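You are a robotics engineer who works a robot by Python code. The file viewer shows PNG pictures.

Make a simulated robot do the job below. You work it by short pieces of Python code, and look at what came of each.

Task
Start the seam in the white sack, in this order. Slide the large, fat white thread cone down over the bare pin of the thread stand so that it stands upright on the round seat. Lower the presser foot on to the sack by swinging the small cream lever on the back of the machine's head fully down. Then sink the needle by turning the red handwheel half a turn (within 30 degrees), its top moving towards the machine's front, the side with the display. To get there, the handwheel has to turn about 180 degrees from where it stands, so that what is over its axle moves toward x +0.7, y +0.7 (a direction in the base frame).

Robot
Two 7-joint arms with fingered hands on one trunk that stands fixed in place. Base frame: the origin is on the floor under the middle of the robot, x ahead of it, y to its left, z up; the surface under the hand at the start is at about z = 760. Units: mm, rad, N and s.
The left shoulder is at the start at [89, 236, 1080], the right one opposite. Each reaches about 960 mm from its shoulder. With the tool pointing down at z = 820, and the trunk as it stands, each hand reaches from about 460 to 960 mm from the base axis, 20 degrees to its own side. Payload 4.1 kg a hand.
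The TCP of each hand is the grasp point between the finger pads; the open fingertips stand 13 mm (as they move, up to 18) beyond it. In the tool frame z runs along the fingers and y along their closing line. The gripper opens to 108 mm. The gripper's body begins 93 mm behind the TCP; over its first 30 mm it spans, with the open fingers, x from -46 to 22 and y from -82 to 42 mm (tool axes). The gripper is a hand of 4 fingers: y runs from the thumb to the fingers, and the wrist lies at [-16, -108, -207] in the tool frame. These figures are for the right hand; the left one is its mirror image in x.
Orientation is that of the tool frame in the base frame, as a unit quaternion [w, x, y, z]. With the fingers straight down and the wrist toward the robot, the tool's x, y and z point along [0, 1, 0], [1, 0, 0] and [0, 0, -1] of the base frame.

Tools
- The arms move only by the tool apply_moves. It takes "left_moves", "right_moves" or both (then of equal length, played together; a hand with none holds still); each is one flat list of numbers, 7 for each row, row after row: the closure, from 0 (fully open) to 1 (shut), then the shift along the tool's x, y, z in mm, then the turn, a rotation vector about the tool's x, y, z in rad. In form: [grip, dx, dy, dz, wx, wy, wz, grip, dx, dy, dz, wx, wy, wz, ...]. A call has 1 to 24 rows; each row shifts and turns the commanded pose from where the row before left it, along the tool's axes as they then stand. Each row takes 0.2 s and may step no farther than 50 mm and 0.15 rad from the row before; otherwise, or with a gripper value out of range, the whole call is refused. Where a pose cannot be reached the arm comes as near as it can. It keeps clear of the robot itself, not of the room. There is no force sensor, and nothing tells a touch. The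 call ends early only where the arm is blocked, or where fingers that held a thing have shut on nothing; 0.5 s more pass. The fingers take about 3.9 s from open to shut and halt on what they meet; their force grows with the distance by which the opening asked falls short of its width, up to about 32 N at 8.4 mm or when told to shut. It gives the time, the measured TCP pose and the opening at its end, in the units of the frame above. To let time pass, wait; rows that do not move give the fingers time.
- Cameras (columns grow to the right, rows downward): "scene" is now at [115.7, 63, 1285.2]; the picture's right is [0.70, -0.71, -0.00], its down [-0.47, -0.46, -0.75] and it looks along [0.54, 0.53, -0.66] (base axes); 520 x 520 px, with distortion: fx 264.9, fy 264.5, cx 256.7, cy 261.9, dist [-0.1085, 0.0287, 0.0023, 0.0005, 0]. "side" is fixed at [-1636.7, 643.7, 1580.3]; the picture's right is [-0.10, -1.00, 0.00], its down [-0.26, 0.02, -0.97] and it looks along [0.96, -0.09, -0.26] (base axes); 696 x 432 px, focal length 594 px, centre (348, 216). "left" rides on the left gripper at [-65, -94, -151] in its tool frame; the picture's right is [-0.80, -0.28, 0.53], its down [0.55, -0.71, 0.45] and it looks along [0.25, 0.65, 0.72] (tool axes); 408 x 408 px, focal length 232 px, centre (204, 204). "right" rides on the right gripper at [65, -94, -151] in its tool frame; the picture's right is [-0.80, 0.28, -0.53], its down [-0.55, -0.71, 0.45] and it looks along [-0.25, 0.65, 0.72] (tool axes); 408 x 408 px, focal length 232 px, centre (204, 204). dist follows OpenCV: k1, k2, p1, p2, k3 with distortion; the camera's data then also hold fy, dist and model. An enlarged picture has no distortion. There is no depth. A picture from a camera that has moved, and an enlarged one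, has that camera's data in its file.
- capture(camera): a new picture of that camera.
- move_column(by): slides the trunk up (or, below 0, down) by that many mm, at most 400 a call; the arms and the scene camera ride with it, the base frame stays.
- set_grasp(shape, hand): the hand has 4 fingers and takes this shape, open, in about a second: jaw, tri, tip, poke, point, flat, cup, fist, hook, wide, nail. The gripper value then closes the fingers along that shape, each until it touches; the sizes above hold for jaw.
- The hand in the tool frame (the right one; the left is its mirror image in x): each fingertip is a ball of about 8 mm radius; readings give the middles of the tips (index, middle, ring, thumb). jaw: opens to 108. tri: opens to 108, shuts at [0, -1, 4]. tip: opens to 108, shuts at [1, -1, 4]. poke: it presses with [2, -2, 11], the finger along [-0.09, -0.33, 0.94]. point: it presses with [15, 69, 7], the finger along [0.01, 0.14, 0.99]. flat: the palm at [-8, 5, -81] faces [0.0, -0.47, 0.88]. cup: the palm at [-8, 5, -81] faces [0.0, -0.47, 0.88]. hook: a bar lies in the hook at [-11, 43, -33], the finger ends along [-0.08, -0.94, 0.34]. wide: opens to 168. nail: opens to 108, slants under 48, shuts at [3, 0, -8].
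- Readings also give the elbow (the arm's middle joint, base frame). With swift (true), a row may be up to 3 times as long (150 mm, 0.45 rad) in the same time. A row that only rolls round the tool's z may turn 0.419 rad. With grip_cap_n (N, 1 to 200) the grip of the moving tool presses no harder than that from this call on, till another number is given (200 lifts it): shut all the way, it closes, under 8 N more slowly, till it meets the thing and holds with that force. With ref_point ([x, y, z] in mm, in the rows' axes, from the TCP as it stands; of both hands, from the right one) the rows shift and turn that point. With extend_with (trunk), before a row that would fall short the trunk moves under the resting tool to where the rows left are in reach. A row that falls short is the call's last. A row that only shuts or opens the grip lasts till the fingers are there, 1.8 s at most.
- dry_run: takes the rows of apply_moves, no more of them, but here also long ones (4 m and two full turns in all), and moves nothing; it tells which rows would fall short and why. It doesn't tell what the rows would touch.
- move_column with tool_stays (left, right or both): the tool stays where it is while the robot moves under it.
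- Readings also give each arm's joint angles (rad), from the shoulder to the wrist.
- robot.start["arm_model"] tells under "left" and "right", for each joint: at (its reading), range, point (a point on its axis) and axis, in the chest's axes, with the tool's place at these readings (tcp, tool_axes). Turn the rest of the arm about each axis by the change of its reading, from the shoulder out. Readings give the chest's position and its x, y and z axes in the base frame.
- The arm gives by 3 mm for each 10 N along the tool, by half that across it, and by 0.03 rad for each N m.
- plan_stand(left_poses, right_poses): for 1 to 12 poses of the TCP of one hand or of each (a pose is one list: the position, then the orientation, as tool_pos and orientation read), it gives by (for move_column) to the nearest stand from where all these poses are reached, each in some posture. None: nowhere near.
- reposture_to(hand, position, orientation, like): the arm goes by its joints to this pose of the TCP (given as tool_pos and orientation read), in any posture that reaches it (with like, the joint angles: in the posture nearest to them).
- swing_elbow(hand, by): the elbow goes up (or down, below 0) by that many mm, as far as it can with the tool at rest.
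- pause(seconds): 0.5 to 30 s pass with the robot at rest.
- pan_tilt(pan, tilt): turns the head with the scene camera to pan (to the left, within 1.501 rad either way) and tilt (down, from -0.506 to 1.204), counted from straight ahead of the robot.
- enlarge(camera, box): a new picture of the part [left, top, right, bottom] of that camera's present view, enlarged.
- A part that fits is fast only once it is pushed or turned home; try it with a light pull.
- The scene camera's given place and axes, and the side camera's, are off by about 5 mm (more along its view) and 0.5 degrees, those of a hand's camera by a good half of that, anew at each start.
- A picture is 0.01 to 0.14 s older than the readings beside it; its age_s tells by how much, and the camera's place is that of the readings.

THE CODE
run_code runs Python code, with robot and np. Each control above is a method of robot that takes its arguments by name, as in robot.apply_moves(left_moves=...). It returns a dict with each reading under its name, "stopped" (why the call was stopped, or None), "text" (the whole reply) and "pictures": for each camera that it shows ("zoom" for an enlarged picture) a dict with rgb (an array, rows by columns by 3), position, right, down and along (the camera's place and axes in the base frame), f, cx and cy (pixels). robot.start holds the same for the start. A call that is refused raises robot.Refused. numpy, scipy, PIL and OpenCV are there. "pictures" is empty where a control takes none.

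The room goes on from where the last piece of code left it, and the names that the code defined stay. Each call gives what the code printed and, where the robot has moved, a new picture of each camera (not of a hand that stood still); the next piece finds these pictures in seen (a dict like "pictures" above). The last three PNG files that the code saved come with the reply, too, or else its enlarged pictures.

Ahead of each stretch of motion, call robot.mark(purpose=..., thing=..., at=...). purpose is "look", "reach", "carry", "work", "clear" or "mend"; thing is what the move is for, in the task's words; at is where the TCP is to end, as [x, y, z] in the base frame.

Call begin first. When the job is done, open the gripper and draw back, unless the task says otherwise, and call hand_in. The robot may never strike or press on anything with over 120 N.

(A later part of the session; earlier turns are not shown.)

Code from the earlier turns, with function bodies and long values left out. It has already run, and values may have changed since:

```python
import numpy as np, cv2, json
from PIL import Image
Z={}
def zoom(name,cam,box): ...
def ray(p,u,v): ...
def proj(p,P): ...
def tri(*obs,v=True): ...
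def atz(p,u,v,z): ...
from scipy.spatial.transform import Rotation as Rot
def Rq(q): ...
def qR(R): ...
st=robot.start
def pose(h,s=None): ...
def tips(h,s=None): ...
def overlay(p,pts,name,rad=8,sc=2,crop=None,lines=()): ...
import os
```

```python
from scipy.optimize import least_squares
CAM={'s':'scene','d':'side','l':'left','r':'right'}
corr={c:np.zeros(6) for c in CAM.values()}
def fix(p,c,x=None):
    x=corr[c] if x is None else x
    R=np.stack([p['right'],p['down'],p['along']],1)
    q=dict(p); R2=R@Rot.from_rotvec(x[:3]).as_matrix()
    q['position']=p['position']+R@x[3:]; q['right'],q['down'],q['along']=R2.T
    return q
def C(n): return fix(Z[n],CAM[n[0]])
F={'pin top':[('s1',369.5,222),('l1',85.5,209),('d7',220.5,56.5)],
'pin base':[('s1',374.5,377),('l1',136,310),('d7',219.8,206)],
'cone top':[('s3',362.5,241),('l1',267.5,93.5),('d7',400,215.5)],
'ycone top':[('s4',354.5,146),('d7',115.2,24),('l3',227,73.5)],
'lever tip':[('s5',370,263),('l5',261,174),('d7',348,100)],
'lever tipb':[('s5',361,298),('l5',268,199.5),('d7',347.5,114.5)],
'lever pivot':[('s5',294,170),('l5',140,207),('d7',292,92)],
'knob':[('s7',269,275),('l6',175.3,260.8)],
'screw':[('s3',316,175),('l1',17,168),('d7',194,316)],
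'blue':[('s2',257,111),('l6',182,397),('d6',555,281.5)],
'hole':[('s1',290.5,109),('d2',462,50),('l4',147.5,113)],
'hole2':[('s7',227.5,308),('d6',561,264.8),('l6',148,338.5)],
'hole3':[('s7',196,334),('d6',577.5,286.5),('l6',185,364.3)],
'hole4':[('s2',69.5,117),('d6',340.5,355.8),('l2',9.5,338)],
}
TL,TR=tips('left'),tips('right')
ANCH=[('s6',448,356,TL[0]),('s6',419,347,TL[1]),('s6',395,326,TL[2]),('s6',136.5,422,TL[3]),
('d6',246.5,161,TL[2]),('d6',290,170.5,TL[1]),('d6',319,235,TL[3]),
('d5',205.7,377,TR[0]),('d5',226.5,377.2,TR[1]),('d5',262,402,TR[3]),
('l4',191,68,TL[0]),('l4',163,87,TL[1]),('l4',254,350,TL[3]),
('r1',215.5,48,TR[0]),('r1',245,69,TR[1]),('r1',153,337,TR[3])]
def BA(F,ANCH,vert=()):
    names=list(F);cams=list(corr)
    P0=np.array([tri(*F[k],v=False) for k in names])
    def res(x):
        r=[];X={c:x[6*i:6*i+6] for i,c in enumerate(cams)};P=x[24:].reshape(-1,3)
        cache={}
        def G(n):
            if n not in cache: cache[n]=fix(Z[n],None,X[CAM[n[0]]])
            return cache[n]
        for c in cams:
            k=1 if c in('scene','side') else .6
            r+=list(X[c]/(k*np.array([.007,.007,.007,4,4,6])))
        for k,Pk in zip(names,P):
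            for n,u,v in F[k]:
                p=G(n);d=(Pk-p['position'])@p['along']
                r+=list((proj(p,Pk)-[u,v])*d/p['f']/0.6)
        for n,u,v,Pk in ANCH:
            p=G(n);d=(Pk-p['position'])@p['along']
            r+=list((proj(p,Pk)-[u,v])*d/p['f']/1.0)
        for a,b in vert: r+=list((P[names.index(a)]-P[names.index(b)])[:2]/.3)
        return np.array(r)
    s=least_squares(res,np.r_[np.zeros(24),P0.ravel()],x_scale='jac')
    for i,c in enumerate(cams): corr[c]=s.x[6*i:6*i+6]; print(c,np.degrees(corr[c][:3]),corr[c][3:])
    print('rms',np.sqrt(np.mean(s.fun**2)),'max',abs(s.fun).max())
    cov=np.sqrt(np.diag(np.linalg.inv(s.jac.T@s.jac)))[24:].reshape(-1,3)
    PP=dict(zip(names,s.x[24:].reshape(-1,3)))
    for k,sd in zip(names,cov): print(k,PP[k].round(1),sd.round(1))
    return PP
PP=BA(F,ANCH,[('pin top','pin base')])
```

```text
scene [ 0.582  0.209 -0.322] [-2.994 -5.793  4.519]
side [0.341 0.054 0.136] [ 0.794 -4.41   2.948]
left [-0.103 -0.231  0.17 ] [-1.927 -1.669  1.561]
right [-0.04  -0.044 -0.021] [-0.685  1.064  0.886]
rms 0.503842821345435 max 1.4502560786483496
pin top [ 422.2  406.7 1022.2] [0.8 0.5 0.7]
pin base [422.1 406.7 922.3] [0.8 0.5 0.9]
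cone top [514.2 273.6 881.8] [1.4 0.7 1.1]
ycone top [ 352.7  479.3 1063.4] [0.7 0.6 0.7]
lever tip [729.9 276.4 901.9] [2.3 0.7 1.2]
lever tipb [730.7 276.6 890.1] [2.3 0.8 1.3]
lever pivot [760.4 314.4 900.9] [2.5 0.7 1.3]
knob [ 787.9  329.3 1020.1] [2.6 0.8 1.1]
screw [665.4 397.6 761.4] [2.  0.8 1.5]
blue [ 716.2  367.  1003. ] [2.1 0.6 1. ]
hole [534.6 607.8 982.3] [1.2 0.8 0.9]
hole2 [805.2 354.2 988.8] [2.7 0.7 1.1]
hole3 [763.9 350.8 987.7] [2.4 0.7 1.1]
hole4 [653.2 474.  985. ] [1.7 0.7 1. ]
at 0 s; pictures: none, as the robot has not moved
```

```python
S0=fix(st['pictures']['scene'],'scene');L0=fix(st['pictures']['left'],'left');D0=fix(st['pictures']['side'],'side')
def ang(a,b): d=b-a; return np.degrees(np.arctan2(d[1],d[0]))
a=atz(C('s3'),0,220,759);b=atz(C('s3'),272,219,759);print(a,b,ang(a,b))
a=atz(C('s2'),0,311,759);b=atz(C('s2'),255,311,759);print(a,b,ang(a,b))
a=atz(C('l1'),0,397,759);b=atz(C('l1'),78,135,759);print(a,b,ang(a,b))
a=atz(C('d7'),5,431,759);b=atz(C('d7'),274,317,759);print(a,b,ang(a,b))
print('table corners',atz(C('d4'),75,195,759),atz(C('d4'),470,340,759),atz(C('l4'),92,306,759),atz(C('s1'),65,250,759))
print('polebase');pb=tri((C('s1'),184,463),(C('d1'),279,384),(C('l4'),321,279))
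def atplane(p,u,v,P0,n):
    c,d=ray(p,u,v);return c+d*((P0-c)@n)/(d@n)
ex=np.array([1.,0,0])
print('pole top',atplane(C('d3'),203,63,pb,ex))
print('eye over y',atplane(C('d3'),306,93,PP['ycone top'],ex),'over pin',atplane(C('d3'),376,85,PP['pin top'],ex))
for xx in (450,550,650): print(atplane(C('d3'),396,52,np.array([xx,0,0]),ex),atplane(C('d3'),540,94,np.array([xx,0,0]),ex))
print('lamp'); tri((C('s7'),163,440),(C('l5'),197,150),(C('d6'),675,362))
tri((C('s7'),380,130),(C('d3'),458,286))
print('cone widths')
for u1,u2,v in((374.5,425.5,215.5),(326,473,228.5),(324,475,245),(318.5,477,365)):
    A=atplane(C('d7'),u1,v,PP['cone top'],np.array([.985,-.17,0]));B=atplane(C('d7'),u2,v,PP['cone top'],np.array([.985,-.17,0]));print((A+B)/2,np.linalg.norm(A-B))
print('oil',tri((C('s1'),101,308),(C('d1'),66,358)))
def circ(c,n,r,k=72):
    n=np.array(n,float);n/=np.linalg.norm(n);a=np.cross(n,[.3,.5,.81]);a/=np.linalg.norm(a);b=np.cross(n,a)
    t=np.linspace(0,2*np.pi,k);return np.array(c)+r*(np.outer(np.cos(t),a)+np.outer(np.sin(t),b))
ez=np.array([0,0,1.])
ct=PP['cone top']
def conelines(top,ax=ez):
    return [circ(top,ax,17),circ(top,ax,13.3),circ(top-9*ax,ax,49),circ(top-104*ax,ax,53.5),circ(top-123*ax,ax,29)]
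overlay(C('s3'),[],'o1',lines=conelines(ct));overlay(C('l1'),[],'o2',lines=conelines(ct)+[circ(PP['pin top'],ez,4),circ(PP['pin base'],ez,25),circ(PP['pin base'],ez,36)]);overlay(C('d7'),[],'o3',lines=conelines(ct))
```

```text
[474.393 525.603 759.   ] [607.873 392.541 759.   ] -44.91032208225782
[690.067 560.803 759.   ] [854.203 396.053 759.   ] -45.106964721413746
[493.405 508.192 759.   ] [660.941 341.709 759.   ] -44.81939478782753
[459.704 545.341 759.   ] [663.414 339.477 759.   ] -45.30130258621442
table corners [486.189 911.587 759.   ] [ 88.297 515.886 759.   ] [494.052 904.735 759.   ] [482.044 910.801 759.   ]
polebase
[383.8 574.7 770. ] [1.2, 1.1, 0.3]
pole top [ 383.772  573.642 1400.892]
eye over y [ 352.747  479.885 1375.123] over pin [ 422.211  406.633 1374.637]
[ 450.     383.956 1403.417] [ 450.     241.203 1361.084]
[ 550.     371.541 1394.757] [ 550.     221.934 1350.391]
[ 650.     359.127 1386.096] [ 650.     202.666 1339.698]
lamp
[671.5 314.1 973. ] [0.5, 1.4, 1.7]
[ 731.3  277.  1116. ] [1.0, 1.0]
cone widths
[514.21  273.787 881.974] 34.38080674086351
[514.255 274.05  872.742] 99.20105896400855
[514.225 273.877 861.01 ] 102.03237849565997
[514.205 273.756 774.729] 108.12762355894476
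[440.1 772.1 781.6] [0.9, 0.9]
oil [440.136 772.093 781.637]
at 0 s; pictures: o1.png, o2.png, o3.png
```

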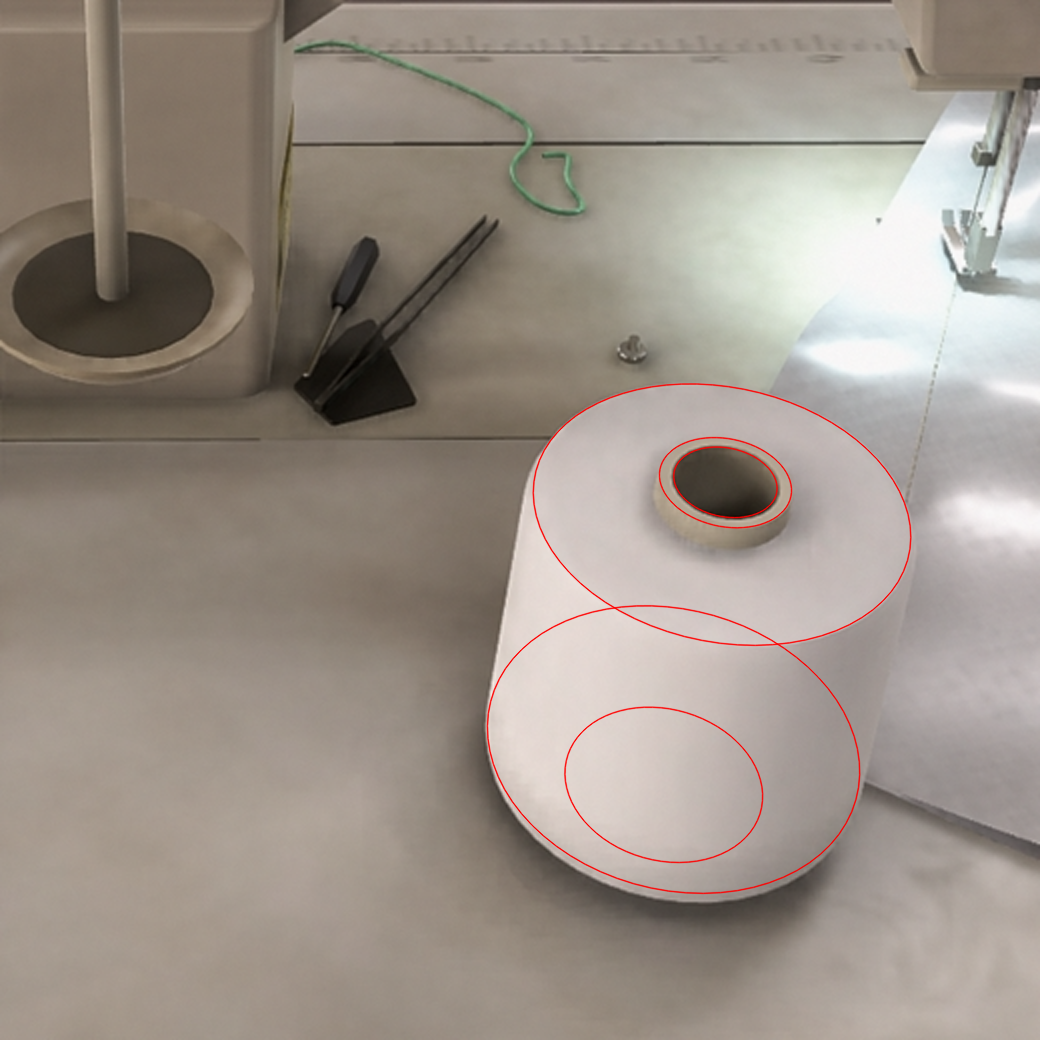

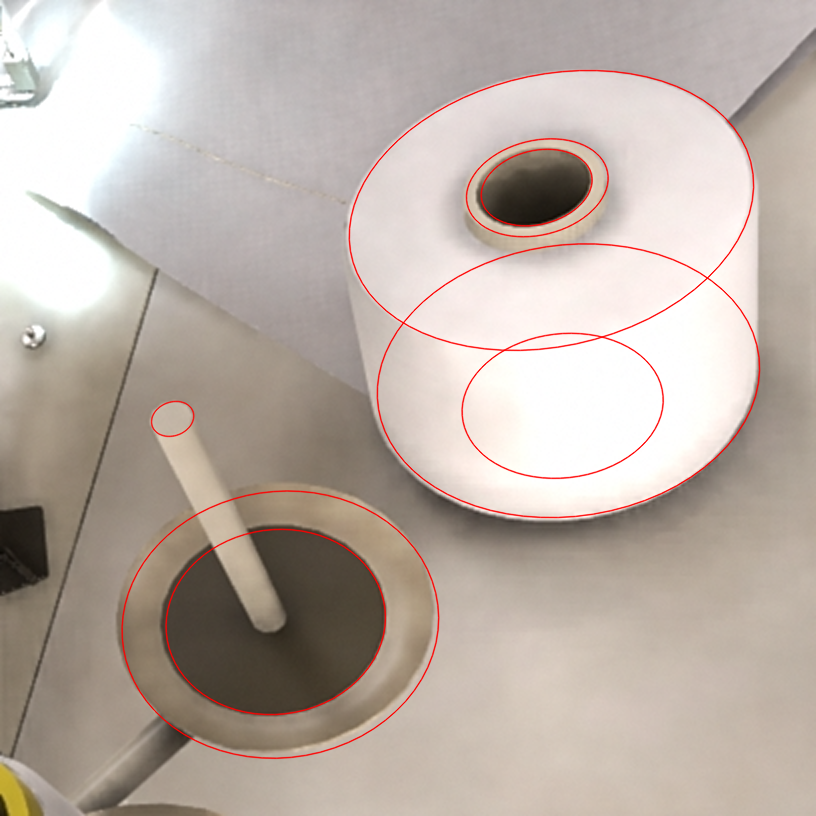

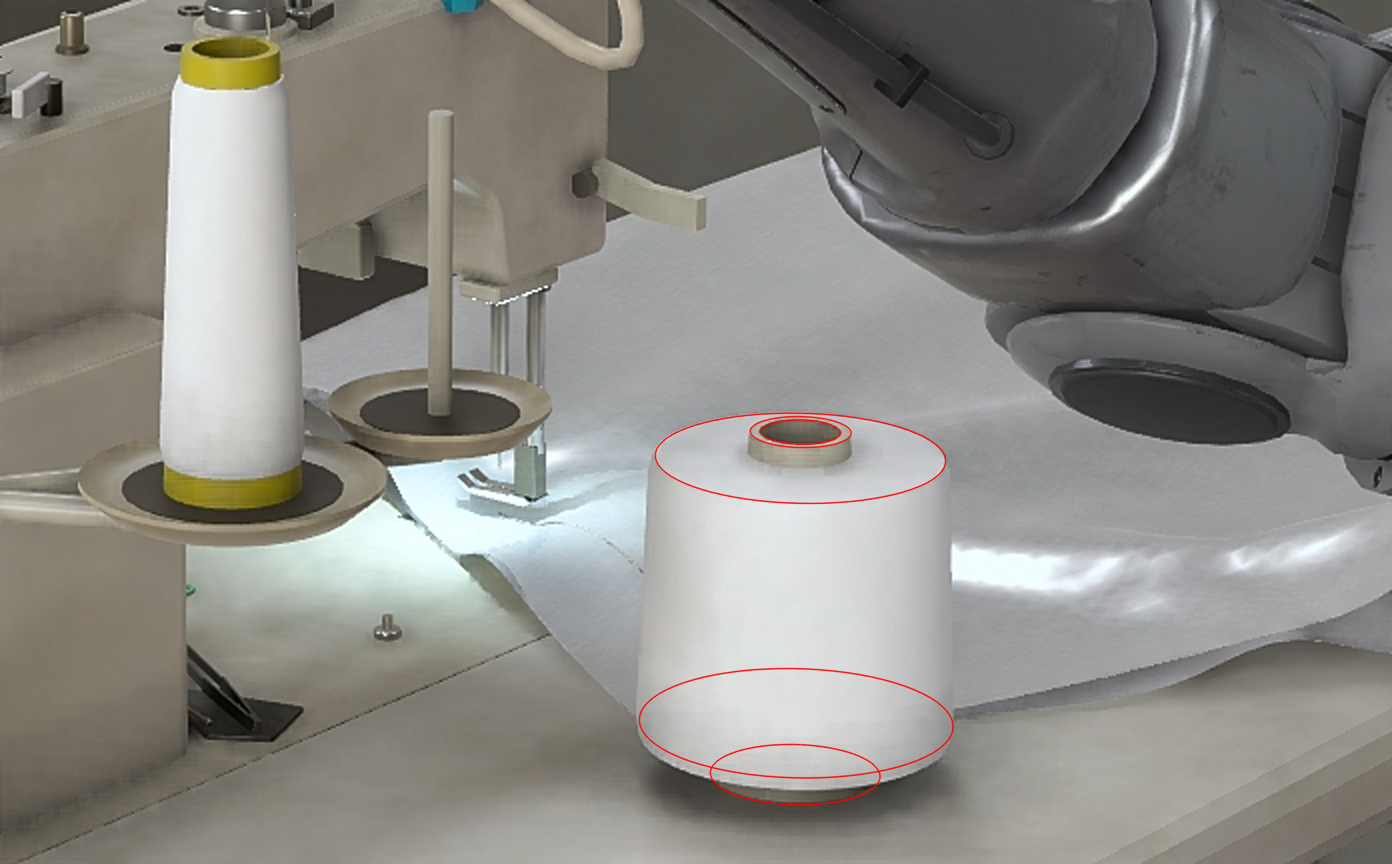

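```python
U=np.array([1,-1,0])/2**.5; N=np.array([1,1,0])/2**.5
def M(u,n,z): return u*U+n*N+z*ez
def toM(P): return np.stack([P@U,P@N,P@ez],-1)
for k in PP: print(k,toM(PP[k]))
# circles: 0 hub outer edge, 1 red rim outer, 2 red rim inner
pts={0:[('d2',156,245),('d2',165,205),('d2',186,184),('d2',165,288),('d2',192,320),('d2',220,331),('s4',134,210),('s4',140,163),('s4',157,131),('s4',141,275),('s4',160,330)],
1:[('d2',218,143),('d2',270,175),('d2',305,240),('d2',303,305),('s4',176,200),('s4',181,130),('s4',203,91),('s4',193,320),('s4',218,374)],
2:[('d2',337,255),('d2',322,195),('d2',290,152),('d2',250,137),('d2',325,312),('s4',225,200),('s4',241,315),('s4',262,376),('s4',228,140)]}
def res(x):
    n,z,u0,u1,u2,r0,r1=x;r=[]
    for i,(uu,rr) in enumerate(((u0,r0),(u1,r1),(u2,r1))):
        cc=circ(M(uu,n,z),U,rr,2000)
        for nm,a,b in pts[i]:
            p=C(nm);d=(M(uu,n,z)-p['position'])@p['along']
            r.append(np.linalg.norm(proj(p,cc)-[a,b],axis=1).min()*d/p['f'])
    return r
h=toM(tri((C('d2'),206,257),(C('s4'),160,232)));print(h)
s=least_squares(res,[h[1],h[2],h[0],h[0]+20,h[0]+38,32,45],diff_step=1e-3);print(s.x,np.round(s.fun,1))
n_,z_,u0,u1,u2,r0,r1=s.x
LW=[circ(M(u0,n_,z_),U,r0),circ(M(u1,n_,z_),U,r1),circ(M(u2,n_,z_),U,r1)]
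overlay(C('d2'),[],'o1',lines=LW);overlay(C('s4'),[],'o2',lines=LW)
```

```text
pin top [  10.959  586.138 1022.227]
pin base [ 10.9   586.098 922.324]
cone top [170.106 557.055 881.785]
ycone top [ -89.463  588.322 1063.424]
lever tip [320.615 711.565 901.932]
lever tipb [321.052 712.278 890.053]
lever pivot [315.363 760.013 900.886]
knob [ 324.232  790.002 1020.093]
screw [189.403 751.628 761.422]
blue [ 246.92   766.002 1003.033]
hole [-51.796 807.791 982.267]
hole2 [318.966 819.811 988.803]
hole3 [292.145 788.218 987.677]
hole4 [126.671 797.075 984.992]
[416.8 718.1 929.1] [0.3, 0.3]
[-213.024  802.511  929.106]
[ 803.889  927.689 -210.79  -194.666 -179.575   31.538   44.37 ] [0.3 0.8 0.4 0.7 0.  0.1 0.1 0.3 0.1 0.  0.6 0.9 1.3 0.6 1.3 0.5 0.1 0.8
 0.9 0.2 0.4 1.  1.4 0.2 0.4 0.4 0.4 1.3 0.8]
at 0 s; pictures: o1.png, o2.png
```

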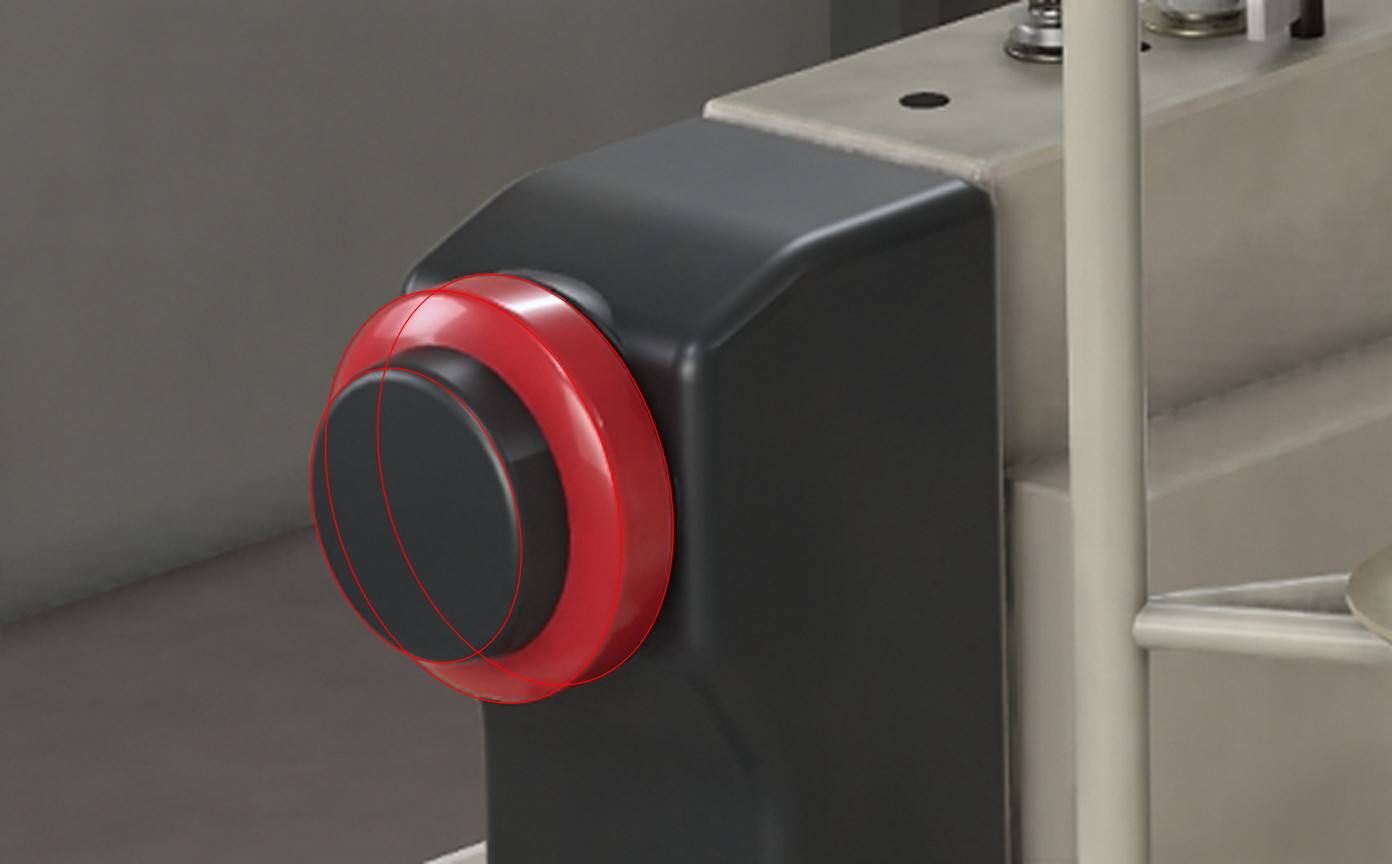

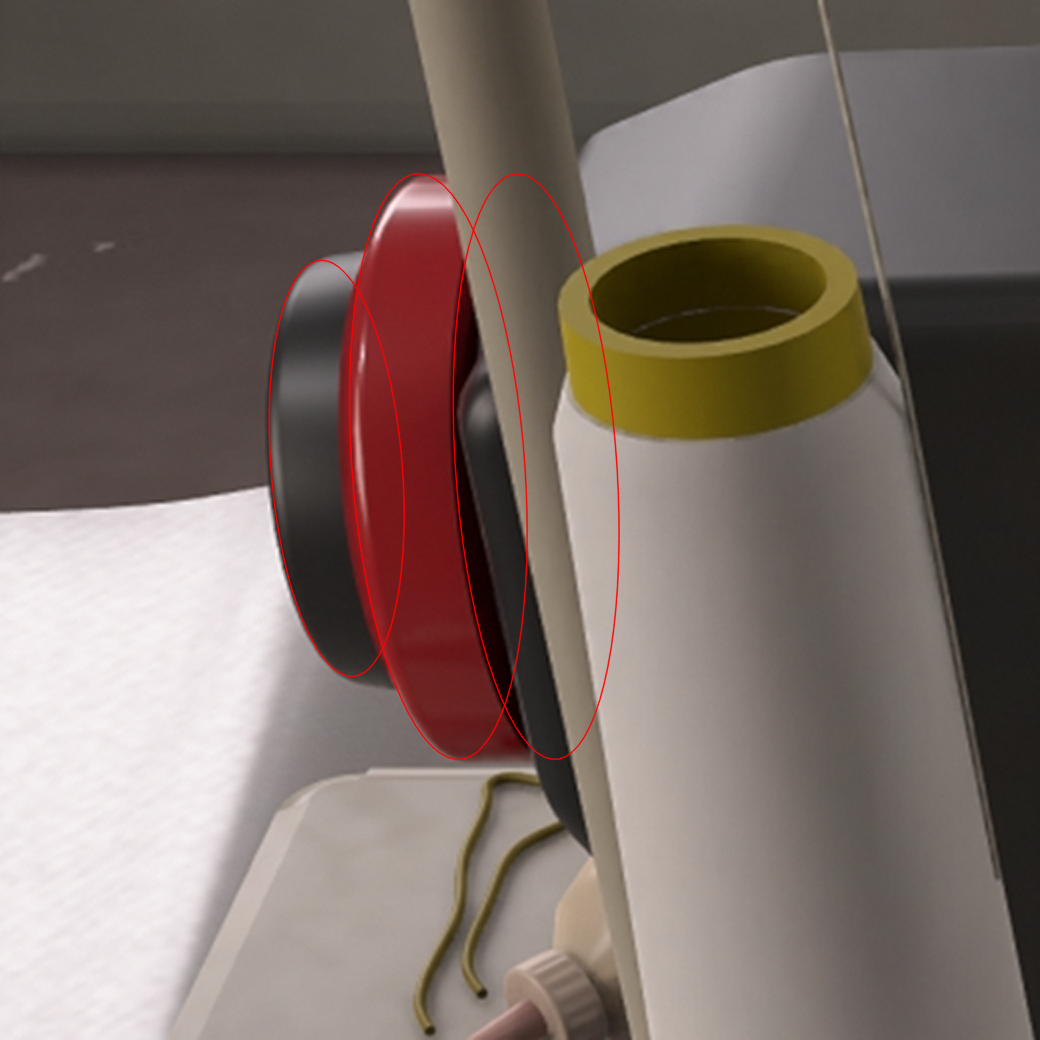

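```python
WN,WZ=803.9,927.7
print('side table',toM(tri((S0,111,209),(D0,117,319),(L0,100,306))),toM(tri((D0,28,353),(L0,62,397))))
AM=st['arm_model']
def rod(a,t):
    K=np.array([[0,-a[2],a[1]],[a[2],0,-a[0]],[-a[1],a[0],0]]);return np.eye(3)+np.sin(t)*K+(1-np.cos(t))*K@K
MOD={}
for h in AM:
    m=AM[h];ax=np.array(m['axis']);ax/=np.linalg.norm(ax,axis=1)[:,None]
    MOD[h]=dict(at=np.array(m['at']),pt=np.array(m['point']),ax=ax,tcp=np.array(m['tcp']),R=Rot.from_matrix(np.array(m['tool_axes']).T).as_matrix(),lo=np.array(m['range'])[:,0],hi=np.array(m['range'])[:,1])
def fk(h,q,dz=0):
    m=MOD[h];R=np.array(st['chest axes']).T;t=np.array(st['chest position'])+[0,0,dz]
    P=[];A=[]
    for i in range(7):
        P.append(R@m['pt'][i]+t);A.append(R@m['ax'][i])
        Ri=rod(m['ax'][i],q[i]-m['at'][i]);t=t+R@(m['pt'][i]-Ri@m['pt'][i]);R=R@Ri
    return R@m['tcp']+t,R@m['R'],np.array(P),np.array(A)
def ik(h,p,R,q0,dz=0,it=60,center=0.0):
    m=MOD[h];q=np.array(q0,float)
    for k in range(it):
        pp,RR,P,A=fk(h,q,dz)
        e=np.r_[(p-pp)/300,Rot.from_matrix(R@RR.T).as_rotvec()]
        if np.linalg.norm(e)<5e-4 and (center==0 or k>5):break
        J=np.r_[np.cross(A,pp-P).T/300,A.T]
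        w=np.ones(7)
        for _ in range(3):
            Jw=J*w;Ji=Jw.T@np.linalg.inv(Jw@Jw.T+1e-4*np.eye(6));dq=Ji@e
            if center and k<5:
                s=(q-(m['lo']+m['hi'])/2)/((m['hi']-m['lo'])/2);dq=dq+w*((np.eye(7)-Ji@Jw)@(-center*s**5))
            bad=((q+dq>m['hi'])&(dq>0)|(q+dq<m['lo'])&(dq<0))&(w>0)
            if not bad.any():break
            w[bad]=0
        q=np.clip(q+dq*min(1,.4/(abs(dq).max()+1e-9)),m['lo'],m['hi'])
    return q,np.linalg.norm(e)
def margin(h,q): return float(np.minimum(q-MOD[h]['lo'],MOD[h]['hi']-q).min())
for h in('left','right'):
    p,R,P,A=fk(h,st[h+'_joint angles']);print(p,pose(h)[0]);print(P, (P[5:]-p)@R, A[6]@R)
r=robot.dry_run(right_moves=[0,0,0,100,0,0,0]);print(r)
```

```text
[ 527.1 1272.4  672.5] [126.0, 48.3, 158.2]
[ 485.2 1632.2  530.1] [4.4, 4.4]
side table [-527.005 1272.441  672.473] [-811.053 1497.265  530.114]
[ 339.937  501.147 1133.305] [ 343.4  502.1 1133.3]
[[  69.802  166.101 1068.04 ]
 [  88.639  236.515 1078.384]
 [  24.848  309.902 1139.493]
 [ -97.783  496.14  1291.52 ]
 [   0.006  539.871 1317.333]
 [ 231.574  517.263 1340.161]
 [ 264.719  517.269 1296.244]] [[  16.216 -108.191 -206.94 ]
 [  16.207  -75.084 -162.994]] [-0.    -0.602 -0.799]
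[ 653.303   21.221 1141.979] [ 656.    22.9 1140.7]
[[  69.801 -165.2   1068.004]
 [  90.175 -230.152 1095.961]
 [ 190.797 -258.48  1143.647]
 [ 430.607 -294.399 1262.079]
 [ 498.302 -220.391 1307.78 ]
 [ 544.656    5.031 1348.768]
 [ 577.859    4.999 1304.894]] [[ -16.198 -108.242 -207.001]
 [ -16.232  -75.126 -163.061]] [-0.     0.602  0.799]
{'stopped': None, 'text': 'every row is in reach\nright fingertips at the last pose, as now bent (base frame): [[716.0, 31.0, 1038.0], [717.0, 12.0, 1038.0], [717.0, -6.0, 1042.0], [594.0, 15.0, 1040.0]]', 'every row is in reach': '', 'right fingertips at the last pose, as now bent (base frame)': [[716.0, 31.0, 1038.0], [717.0, 12.0, 1038.0], [717.0, -6.0, 1042.0], [594.0, 15.0, 1040.0]], 'pictures': {}}
at 0 s; pictures: scene, side
```

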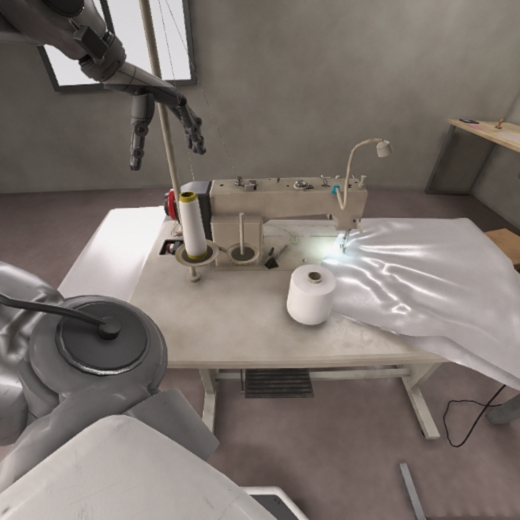

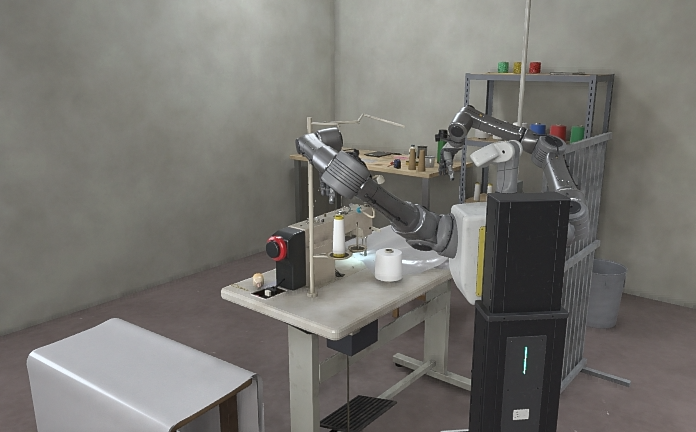

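```python
def Rwheel(phi,tilt=0):
    f=np.radians(phi);z=U;y=-(np.cos(f)*ez+np.sin(f)*N);return np.stack([np.cross(y,z),y,z],1)
def Pwheel(phi,u=-191):
    return M(u,WN,WZ)-Rwheel(phi)@np.array([8.,0,0])
rng=np.random.default_rng(0)
import time;t0=time.time()
m=MOD['left']
for phi in(-210,-180,-150,-120,-90,-60,-30,0,30):
    sols=[]
    for k in range(40):
        q,e=ik('left',Pwheel(phi),Rwheel(phi),rng.uniform(m['lo'],m['hi']),it=40)
        if e<1e-3: sols.append(q)
    print('phi',phi,len(sols))
    sols.sort(key=lambda q:fk('left',q)[2][3][2])
    for q in sols[::max(1,len(sols)//7)]: print('  ',q.round(2),'elbow',fk('left',q)[2][3].round())
print(time.time()-t0)
```

```text
phi -210 0
phi -180 4
   [ 0.37  0.79  1.5   0.9   2.09 -1.98 -1.01] elbow [196. 527. 844.]
   [ 0.12  0.97  0.33  0.62 -0.08  1.8   1.44] elbow [136. 560. 867.]
   [ 0.02  1.29 -0.53  0.82  0.74  1.84  1.06] elbow [101. 603. 947.]
   [ 0.1   1.3  -0.2   0.5  -2.58 -1.9  -1.68] elbow [123. 606. 965.]
phi -150 5
   [ 0.19  0.65  1.35  1.27  2.11 -1.55 -0.52] elbow [145. 494. 789.]
   [ 0.34  0.61  1.53  1.29  1.9  -1.71 -0.44] elbow [196. 480. 794.]
   [-0.02  0.79  0.7   0.97 -0.42  1.37  2.04] elbow [ 88. 526. 812.]
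   [-0.33  1.19  0.    1.17  0.57  1.32  1.49] elbow [ 15. 594. 930.]
   [ 0.2   1.65 -1.32  1.3   1.34  1.79  1.13] elbow [ 105.  623. 1071.]
phi -120 6
   [ 0.    0.62  1.2   1.54  1.97 -1.22  0.06] elbow [ 82. 487. 774.]
   [ 0.67  0.58  1.84  1.55  1.26 -2.    0.09] elbow [301. 453. 839.]
   [-0.5   1.66 -0.32  1.12 -2.   -1.32 -1.24] elbow [  43.  622. 1092.]
   [ 0.96  1.75 -2.26  1.12 -1.56 -1.66 -1.3 ] elbow [ 132.  614. 1135.]
   [ 1.06  1.74 -2.41  1.11 -1.52 -1.69 -1.3 ] elbow [ 141.  613. 1137.]
   [ 0.92  1.8  -2.19  1.56  1.51  1.62  1.44] elbow [ 117.  614. 1144.]
phi -90 10
   [ 0.08  0.6   1.25  1.71  1.55 -1.4   0.74] elbow [110. 480. 771.]
   [ 0.31  0.58  1.51  1.29 -1.82  1.65 -2.82] elbow [186. 472. 783.]
   [-0.44  0.92  0.87  1.65  2.18 -0.76  0.53] elbow [-49. 553. 877.]
   [-0.58  1.09  0.44  1.45 -0.09  0.65  2.82] elbow [-63. 576. 931.]
   [-0.7   1.2   0.36  1.52  0.27  0.62  2.56] elbow [-69. 589. 978.]
   [-1.04  1.58  0.24  1.63  1.1   0.84  2.01] elbow [ -23.  612. 1112.]
   [-0.98  1.6   0.38  1.3  -2.38 -0.87 -0.64] elbow [  -9.  614. 1114.]
   [ 1.17  1.94 -2.25  1.28 -1.9  -1.22 -0.84] elbow [  81.  608. 1177.]
   [ 1.12  1.98 -2.27  1.69  1.38  1.18  1.88] elbow [  66.  606. 1182.]
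   [-1.14  1.99 -0.1   1.22 -1.7  -1.3  -0.85] elbow [ 102.  603. 1183.]
phi -60 9
   [-0.01  0.77  1.15  1.29 -1.63  1.49 -2.24] elbow [ 81. 526. 812.]
   [-0.34  0.92  0.94  1.7   1.77 -1.1   1.28] elbow [-18. 555. 866.]
   [-0.63  1.14  0.81  1.66  2.15 -0.78  1.11] elbow [-65. 587. 965.]
   [-0.66  1.17  0.8   1.65  2.21 -0.75  1.07] elbow [-67. 590. 979.]
   [-0.77  1.29  0.44  1.43 -0.2   0.67 -2.82] elbow [ -63.  599. 1015.]
   [ 1.21  2.06 -2.02  1.36 -2.45 -0.88 -0.08] elbow [  46.  599. 1196.]
   [ 1.03  2.07 -2.09  1.69  1.05  0.87  2.56] elbow [  38.  597. 1202.]
   [ 0.2   2.06 -1.38  1.71  1.24  0.98  2.49] elbow [  72.  592. 1222.]
   [-0.77  2.15 -0.54  1.27 -1.85 -1.19 -0.28] elbow [ 136.  581. 1227.]
phi -30 5
   [ 0.12  0.87  1.2   1.18 -1.86  1.86 -1.82] elbow [121. 550. 846.]
   [-0.    0.88  1.06  1.6   1.52 -1.74  1.75] elbow [ 85. 554. 847.]
   [-0.69  1.39  0.45  1.24 -0.52  1.01 -2.12] elbow [ -28.  611. 1036.]
   [ 1.82  1.3   2.49  1.14 -1.61 -1.63  0.22] elbow [ 282.  542. 1214.]
   [-0.22  2.07 -0.73  1.25 -2.56 -1.04  0.56] elbow [ 100.  588. 1226.]
phi 0 8
   [ 0.06  1.09  0.9   0.91 -1.61  1.94 -1.47] elbow [107. 590. 913.]
   [ 0.02  1.11  0.84  0.91 -1.52  1.9  -1.47] elbow [ 97. 594. 921.]
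   [-0.07  1.18  0.71  0.91 -1.33  1.79 -1.49] elbow [ 76. 601. 939.]
   [-0.64  1.69 -0.    1.06 -0.12  1.31 -1.92] elbow [  42.  620. 1114.]
   [-0.71  1.76 -0.05  1.08  0.02  1.29 -2.  ] elbow [  50.  617. 1134.]
   [ 1.56  1.18  2.38  0.9  -1.52 -1.96  0.78] elbow [ 318.  537. 1155.]
   [ 1.45  1.94 -2.45  1.18  0.23  1.29 -2.19] elbow [  84.  607. 1177.]
   [ 1.07  1.94 -2.08  1.19  0.25  1.29 -2.19] elbow [  84.  607. 1178.]
phi 30 8
   [ 0.13  1.36  0.12  0.55 -0.95  2.   -1.3 ] elbow [126. 614. 999.]
   [ 0.11  1.39  0.03  0.56 -0.86  1.98 -1.31] elbow [ 123.  615. 1005.]
   [-0.    1.47  0.27  0.92  2.37 -1.87  2.2 ] elbow [ 100.  622. 1038.]
   [ 0.04  1.59 -0.05  0.87  2.6  -1.8   2.07] elbow [ 107.  622. 1077.]
   [ 0.3   1.69 -1.1   0.75 -0.01  1.77 -1.59] elbow [ 119.  620. 1094.]
   [ 0.36  1.7  -1.2   0.76  0.03  1.77 -1.61] elbow [ 121.  620. 1099.]
   [ 0.37  1.7  -1.22  0.76  0.04  1.77 -1.62] elbow [ 122.  620. 1100.]
   [ 1.41  1.62 -2.42  0.66 -2.81 -1.84  1.6 ] elbow [ 203.  595. 1154.]
3.6271183490753174
at 0 s; pictures: none, as the robot has not moved
```

```python
from scipy.interpolate import CubicSpline, PchipInterpolator
from scipy.spatial.transform import RotationSpline, Slerp
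def Rside(az,pitch):
    a,t=np.radians([az,pitch]);z=np.array([np.cos(a)*np.cos(t),np.sin(a)*np.cos(t),-np.sin(t)]);y=np.array([np.sin(a),-np.cos(a),0]);return np.stack([np.cross(y,z),y,z],1)
def slerp(A,B,t): return A@Rot.from_rotvec(t*Rot.from_matrix(A.T@B).as_rotvec()).as_matrix()
def bez(ctrl,t):
    c=list(ctrl)
    while len(c)>1: c=[((1-t)*a[0]+t*b[0],slerp(a[1],b[1],t)) for a,b in zip(c,c[1:])]
    return c[0]
def dense(ctrl,k=80): return [bez(ctrl,t) for t in np.linspace(0,1,k)]
def resample(D,step=32,rstep=.11,ein=2,eout=3):
    ds=[max(np.linalg.norm(b[0]-a[0])/step,Rot.from_matrix(a[1].T@b[1]).magnitude()/rstep)+1e-9 for a,b in zip(D,D[1:])]
    s=np.r_[0,np.cumsum(ds)];n=1
    while True:
        w=np.minimum(1,np.minimum((np.arange(n)+1)/(ein+1),(n-np.arange(n))/(eout+1)))
        if w.sum()>=s[-1]:break
        n+=1
    out=[]
    for x in np.cumsum(w)/w.sum()*s[-1]:
        i=min(np.searchsorted(s,x)-1,len(D)-2);t=min(1,(x-s[i])/(s[i+1]-s[i]))
        out.append(((1-t)*D[i][0]+t*D[i+1][0],slerp(D[i][1],D[i+1][1],t)))
    return out
def rows(p0,path,g):
    g=np.broadcast_to(g,len(path));o=[];a=p0
    for b,gg in zip(path,g):
        o+=[float(gg)]+list(map(float,a[1].T@(b[0]-a[0])))+list(map(float,Rot.from_matrix(a[1].T@b[1]).as_rotvec()));a=b
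    return o
# rough collision model
CAPS={'pole':(np.r_[pb[:2],759],np.r_[pb[:2],1401],9),'ycone':(np.r_[PP['ycone top'][:2],930],np.r_[PP['ycone top'][:2],1045],24),
'yseat':(M(-89.5,588,920),M(-89.5,588,921),52),'pin':(PP['pin base'],PP['pin top'],4),'seat':(PP['pin base']-ez,PP['pin base'],37),
'arm1':(np.r_[pb[:2],1385],M(-89.5,588,1380),8),'arm2':(np.r_[pb[:2],1385],M(11,586,1380),8),'arm3':(np.array([450,384,1403.]),np.array([550,222,1350.]),15),
'neck':(M(253,697,973),M(265,700,1110),8),'neck2':(M(253,697,973),M(247,766,1000),6),'lamp':(M(265,700,1120),M(321,713,1116),28)}
BOX={'table':([-302,427,715],[900,990,759]),'body':([-176,752,759],[40,870,985]),'head':([40,763,872],[338,850,990])}
def spheres(h,q,dz=0):
    p,R,P,A=fk(h,q,dz);sx=1 if h=='right' else -1;S=[]
    def seg(a,b,r,n): S.extend([np.r_[a+(b-a)*t,r] for t in np.linspace(0,1,n)])
    seg(P[1],P[3],62,8);seg(P[3],P[4],70,3);seg(P[4],P[5],50,7);seg(P[5]-A[5]*75,P[5]+A[5]*75,42,4);seg(P[5]+A[6]*40,P[6],45,3)
    T=lambda x,y,z:p+R@np.array([sx*x,y,z])
    seg(T(65,-94,-151),T(65,-100,-160),24,2);seg(P[6],T(-13,15,-100),38,4)
    for x in(9,-10,-28): seg(T(x,35,-85),T(x,62,3),10,5)
    seg(T(-7,-55,-90),T(-7,-61,2),10,5)
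    return np.array(S)
def clear(S,skip=()):
    o={}
    for k,(a,b,r) in CAPS.items():
        t=np.clip((S[:,:3]-a)@(b-a)/((b-a)@(b-a)),0,1);o[k]=(np.linalg.norm(S[:,:3]-a-t[:,None]*(b-a),axis=1)-r-S[:,3]).min()
    X=toM(S[:,:3])
    for k,(a,b) in BOX.items(): o[k]=(np.linalg.norm(np.maximum(0,np.maximum(np.array(a)-X,X-np.array(b))),axis=1)-S[:,3]).min()
    k=min((k for k in o if k not in skip),key=o.get);return k,round(float(o[k]))
def sim(h,path,q=None,every=2,dz=None):
    q=np.array(cur[h+'_joint angles']) if q is None else q
    dz=cur['chest position'][2]-st['chest position'][2] if dz is None else dz
    for i,(p,R) in enumerate(path):
        q,e=ik(h,p,R,q,dz,center=.03)
        if i%every==0 or i==len(path)-1: print(i,p.round(),q.round(2),'e%.3f'%e,'elb',fk(h,q,dz)[2][3].round(),clear(spheres(h,q,dz)))
    return q
cur=dict(st)
Rg=Rside(110,20)
GP=np.array([-8.,0,0.5])  # tool point that goes on the cone's axis
Pg=np.r_[ct[:2],833]-Rg@GP
hz=np.array([Rg[0,2],Rg[1,2],0]);hz/=np.linalg.norm(hz)
p0=pose('right',cur)
path1=resample(dense([p0,(Pg-Rg[:,2]*230+ez*60,slerp(p0[1],Rg,.8)),(Pg-Rg[:,2]*130,Rg),(Pg,Rg)]))
q=sim('right',path1);print(len(path1))
Rp=Rside(120,20);lift=PP['pin top'][2]+14-759
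Pa=np.r_[PP['pin top'][:2],833+lift]-Rp@GP
path2=resample(dense([(Pg,Rg),(Pg+ez*lift*.7,Rg),(Pg+ez*(lift+25),Rg),(Pg+ez*(lift+15),Rg),(Pa,Rp)]))
q=sim('right',path2,q)
for p,R in path2:
    c=p+R@GP;print(round(np.linalg.norm(c[:2]-PP['pin top'][:2])),round(c[2]-74),end=' | ')
q=sim('right',[(Pa-ez*114,Rp)],q)
Rl=Rside(120,20);tipP=np.array([15,68,-1.])
q=sim('right',resample(dense([(Pa-ez*114,Rp),(M(322,721,925)-Rl@tipP,Rl),(M(322,750,862)-Rl@tipP,Rl)])),q,every=4)
print(robot.dry_run(right_moves=rows(p0,path1,0))['text'],Pg+np.array(st['right_fingertips'])@Rg.T)
print(robot.dry_run(right_moves=rows(p0,path1[2::3]+[(Pg,Rg)]+path2[2::3]+[(Pa,Rp),(Pa-ez*114,Rp),(M(322,721,925)-Rl@tipP,Rl),(M(322,750,862)-Rl@tipP,Rl)],0))['text'])
```

```text
0 [ 654.   25. 1135.] [ 1.91  0.68 -1.15  1.3  -1.77  1.56 -2.11] e0.000 elb [ 432. -299. 1258.] ('arm3', 109)
2 [ 641.   35. 1105.] [ 1.81  0.74 -1.12  1.43 -1.72  1.41 -2.01] e0.000 elb [ 436. -334. 1227.] ('arm3', 138)
4 [ 625.   50. 1067.] [ 1.66  0.79 -1.07  1.56 -1.7   1.22 -1.93] e0.000 elb [ 439. -368. 1181.] ('arm3', 178)
6 [ 608.   71. 1025.] [ 1.5   0.81 -1.04  1.66 -1.72  1.01 -1.87] e0.000 elb [ 439. -392. 1127.] ('lamp', 179)
8 [589. 100. 979.] [ 1.32  0.78 -1.02  1.72 -1.77  0.78 -1.84] e0.000 elb [ 436. -401. 1062.] ('neck', 174)
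10 [568. 138. 933.] [ 1.18  0.7  -1.04  1.72 -1.84  0.57 -1.83] e0.000 elb [ 432. -389.  997.] ('table', 136)
12 [548. 183. 892.] [ 1.08  0.58 -1.07  1.67 -1.92  0.43 -1.83] e0.000 elb [ 428. -358.  946.] ('table', 96)
14 [529. 234. 860.] [ 1.02  0.44 -1.08  1.6  -2.05  0.37 -1.78] e0.000 elb [ 423. -314.  906.] ('table', 63)
16 [516. 269. 843.] [ 0.99  0.34 -1.06  1.55 -2.15  0.38 -1.76] e0.000 elb [ 417. -282.  884.] ('table', 47)
17 [513. 276. 841.] [ 0.98  0.32 -1.06  1.54 -2.17  0.39 -1.75] e0.000 elb [ 415. -275.  879.] ('table', 44)
18
0 [513. 276. 851.] [ 0.99  0.32 -1.04  1.56 -2.17  0.41 -1.74] e0.000 elb [ 417. -275.  882.] ('table', 55)
2 [513. 276. 903.] [ 1.04  0.33 -0.97  1.62 -2.18  0.52 -1.68] e0.000 elb [ 428. -273.  902.] ('neck', 102)
4 [513. 276. 965.] [ 1.12  0.34 -0.9   1.66 -2.15  0.62 -1.62] e0.000 elb [ 443. -269.  934.] ('neck', 85)
6 [ 513.  277. 1027.] [ 1.22  0.35 -0.84  1.67 -2.1   0.7  -1.57] e0.000 elb [ 458. -262.  974.] ('neck', 85)
8 [ 508.  283. 1089.] [ 1.34  0.35 -0.8   1.65 -2.03  0.76 -1.54] e0.000 elb [ 469. -250. 1018.] ('lamp', 82)
10 [ 483.  320. 1125.] [ 1.44  0.28 -0.8   1.59 -1.99  0.77 -1.53] e0.000 elb [ 473. -213. 1050.] ('lamp', 99)
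12 [ 448.  371. 1122.] [ 1.49  0.17 -0.84  1.51 -1.99  0.73 -1.53] e0.000 elb [ 469. -166. 1059.] ('pin', 98)
14 [ 425.  402. 1119.] [ 1.53  0.1  -0.87  1.45 -1.97  0.7  -1.55] e0.000 elb [ 463. -137. 1065.] ('pin', 80)
15 [ 421.  409. 1118.] [ 1.54  0.09 -0.88  1.44 -1.97  0.68 -1.55] e0.000 elb [ 462. -132. 1068.] ('pin', 78)
162 769 | 162 790 | 162 821 | 162 852 | 162 883 | 161 914 | 160 945 | 158 976 | 153 1007 | 137 1033 | 108 1043 | 77 1043 | 46 1041 | 23 1038 | 8 1037 | 0 1036 | 0 [ 421.  409. 1004.] [ 1.37  0.08 -1.01  1.47 -2.11  0.55 -1.54] e0.000 elb [ 455. -145.  998.] ('seat', 36)
0 [ 430.  403. 1001.] [ 1.37  0.1  -1.03  1.46 -2.07  0.53 -1.57] e0.000 elb [ 457. -151. 1000.] ('seat', 38)
4 [523. 346. 965.] [ 1.29  0.21 -1.11  1.3  -1.5   0.39 -2.2 ] e0.000 elb [ 459. -203.  977.] ('neck', 53)
8 [624. 289. 916.] [ 1.12  0.15 -0.88  1.01 -1.22  0.62 -2.82] e0.000 elb [ 435. -201.  915.] ('neck', 25)
12 [698. 263. 855.] [ 1.07  0.07 -0.71  0.78 -1.32  0.74 -2.95] e0.114 elb [ 424. -180.  899.] ('head', 27)
13 [701. 265. 848.] [ 1.07  0.07 -0.72  0.78 -1.32  0.73 -2.95] e0.128 elb [ 423. -180.  897.] ('head', 27)
every row is in reach
right fingertips at the last pose, as now bent (base frame): [[568.0, 302.0, 849.0], [571.0, 297.0, 831.0], [574.0, 287.0, 816.0], [456.0, 254.0, 835.0]] [[568.049 302.499 847.598]
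 [571.134 297.534 830.419]
 [574.987 287.239 814.839]
 [455.987 254.27  833.649]]
every row is in reach
right fingertips at the last pose, as now bent (base frame): [[750.0, 301.0, 857.0], [754.0, 296.0, 839.0], [759.0, 287.0, 823.0], [648.0, 234.0, 842.0]]
at 0 s; pictures: scene, side
```

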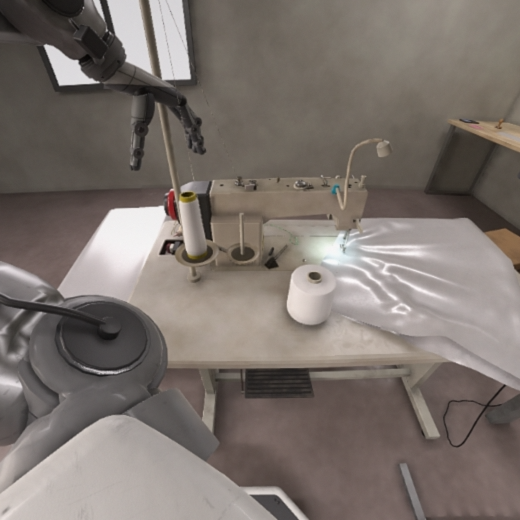

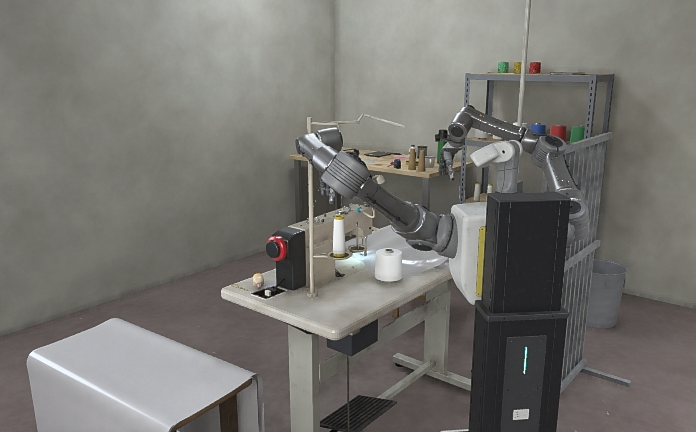

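```python
R0=fix(st['pictures']['right'],'right')
print(atz(D0,562,392,20),atz(D0,590,371,20),atz(D0,628,383,10),atz(S0,404,465,20),atz(S0,421,519,20),atz(R0,117,343,20),atz(R0,131,395,20),atz(R0,240,312,50))
zoom('r3','right',[100,280,408,408]);zoom('d8','side',[520,110,680,410])
```

```text
[ 837.549 -646.436   20.   ] [1017.395 -881.429   20.   ] [  900.428 -1022.852    10.   ] [ 696.288 -210.757   20.   ] [ 578.135 -322.012   20.   ] [ 688.408 -212.511   20.   ] [ 538.727 -370.251   20.   ] [1096.773 -836.545   50.   ]
r3 (408, 408, 3) {'position': array([ 562.5,   87.3, 1292.5]), 'right': array([ 0.285, -0.797,  0.533]), 'down': array([-0.705, -0.551, -0.446]), 'along': array([ 0.649, -0.249, -0.719]), 'f': 307.1, 'cx': 137.8, 'cy': 137.8, 'age_s': 0.094}
d8 (432, 696, 3) {'position': array([-1636.7,   643.7,  1580.3]), 'right': array([-0.097, -0.995,  0.   ]), 'down': array([-0.257,  0.025, -0.966]), 'along': array([ 0.962, -0.093, -0.258]), 'f': 854.6, 'cx': 194.9, 'cy': 152.6, 'age_s': 0.101}
at 0 s; pictures: r3.png, d8.png
```

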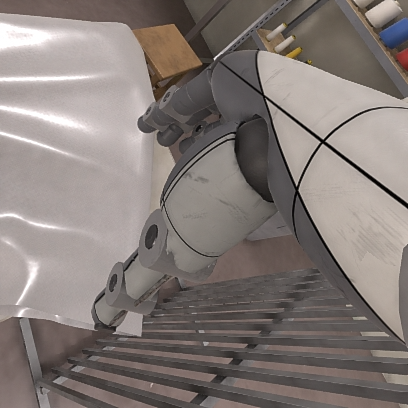

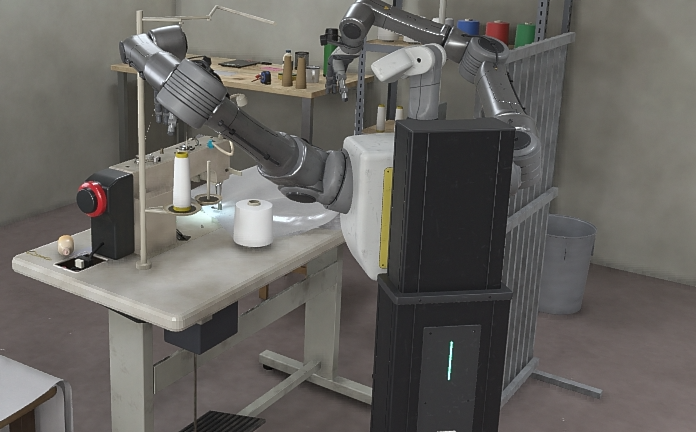

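```python
zoom('r4','right',[105,330,185,408]);zoom('d9','side',[505,115,625,260])
a=np.array([539,-370,0.]);nn=a@N
for uv in((612,133),(567,150),(598,242),(568,258),(590,371),(562,392)): print(toM(atplane(D0,*uv,a,N)))
for uv in((240,312),(160,360),(131,393),(320,305),(215,405),(300,315)): print(toM(atplane(R0,*uv,a,N)))
Ls=[np.array([a,a+ez*1250,a+ez*1250+U*700]),np.array([a+ez*700,a+ez*700+U*700])]
overlay(C('d9'),[],'o1',lines=Ls);overlay(C('r4'),[],'o2',lines=[np.array([a,a+ez*300]),np.array([a+ez*50,a+ez*50+U*700])])
os.remove('r4.png')
```

```text
r4 (408, 408, 3) {'position': array([ 562.5,   87.3, 1292.5]), 'right': array([ 0.285, -0.797,  0.533]), 'down': array([-0.705, -0.551, -0.446]), 'along': array([ 0.649, -0.249, -0.719]), 'f': 1182.4, 'cx': 504.9, 'cy': -632.4, 'age_s': 0.094}
d9 (432, 696, 3) {'position': array([-1636.7,   643.7,  1580.3]), 'right': array([-0.097, -0.995,  0.   ]), 'down': array([-0.257,  0.025, -0.966]), 'along': array([ 0.962, -0.093, -0.258]), 'f': 1768.1, 'cx': -298.5, 'cy': 300.9, 'age_s': 0.101}
[1352.794  119.501 1253.162]
[ 763.913  119.501 1239.558]
[1318.882  119.501  723.448]
[900.278 119.501 750.739]
[1429.245  119.501  -25.868]
[999.581 119.501  49.27 ]
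[1608.919  119.501 -241.09 ]
[ 907.62   119.501 -252.406]
[650.554 119.501  -4.319]
[1490.712  119.501  519.487]
[723.094 119.501 563.85 ]
[1380.167  119.501  462.722]
at 0 s; pictures: d9.png, o1.png, o2.png
```

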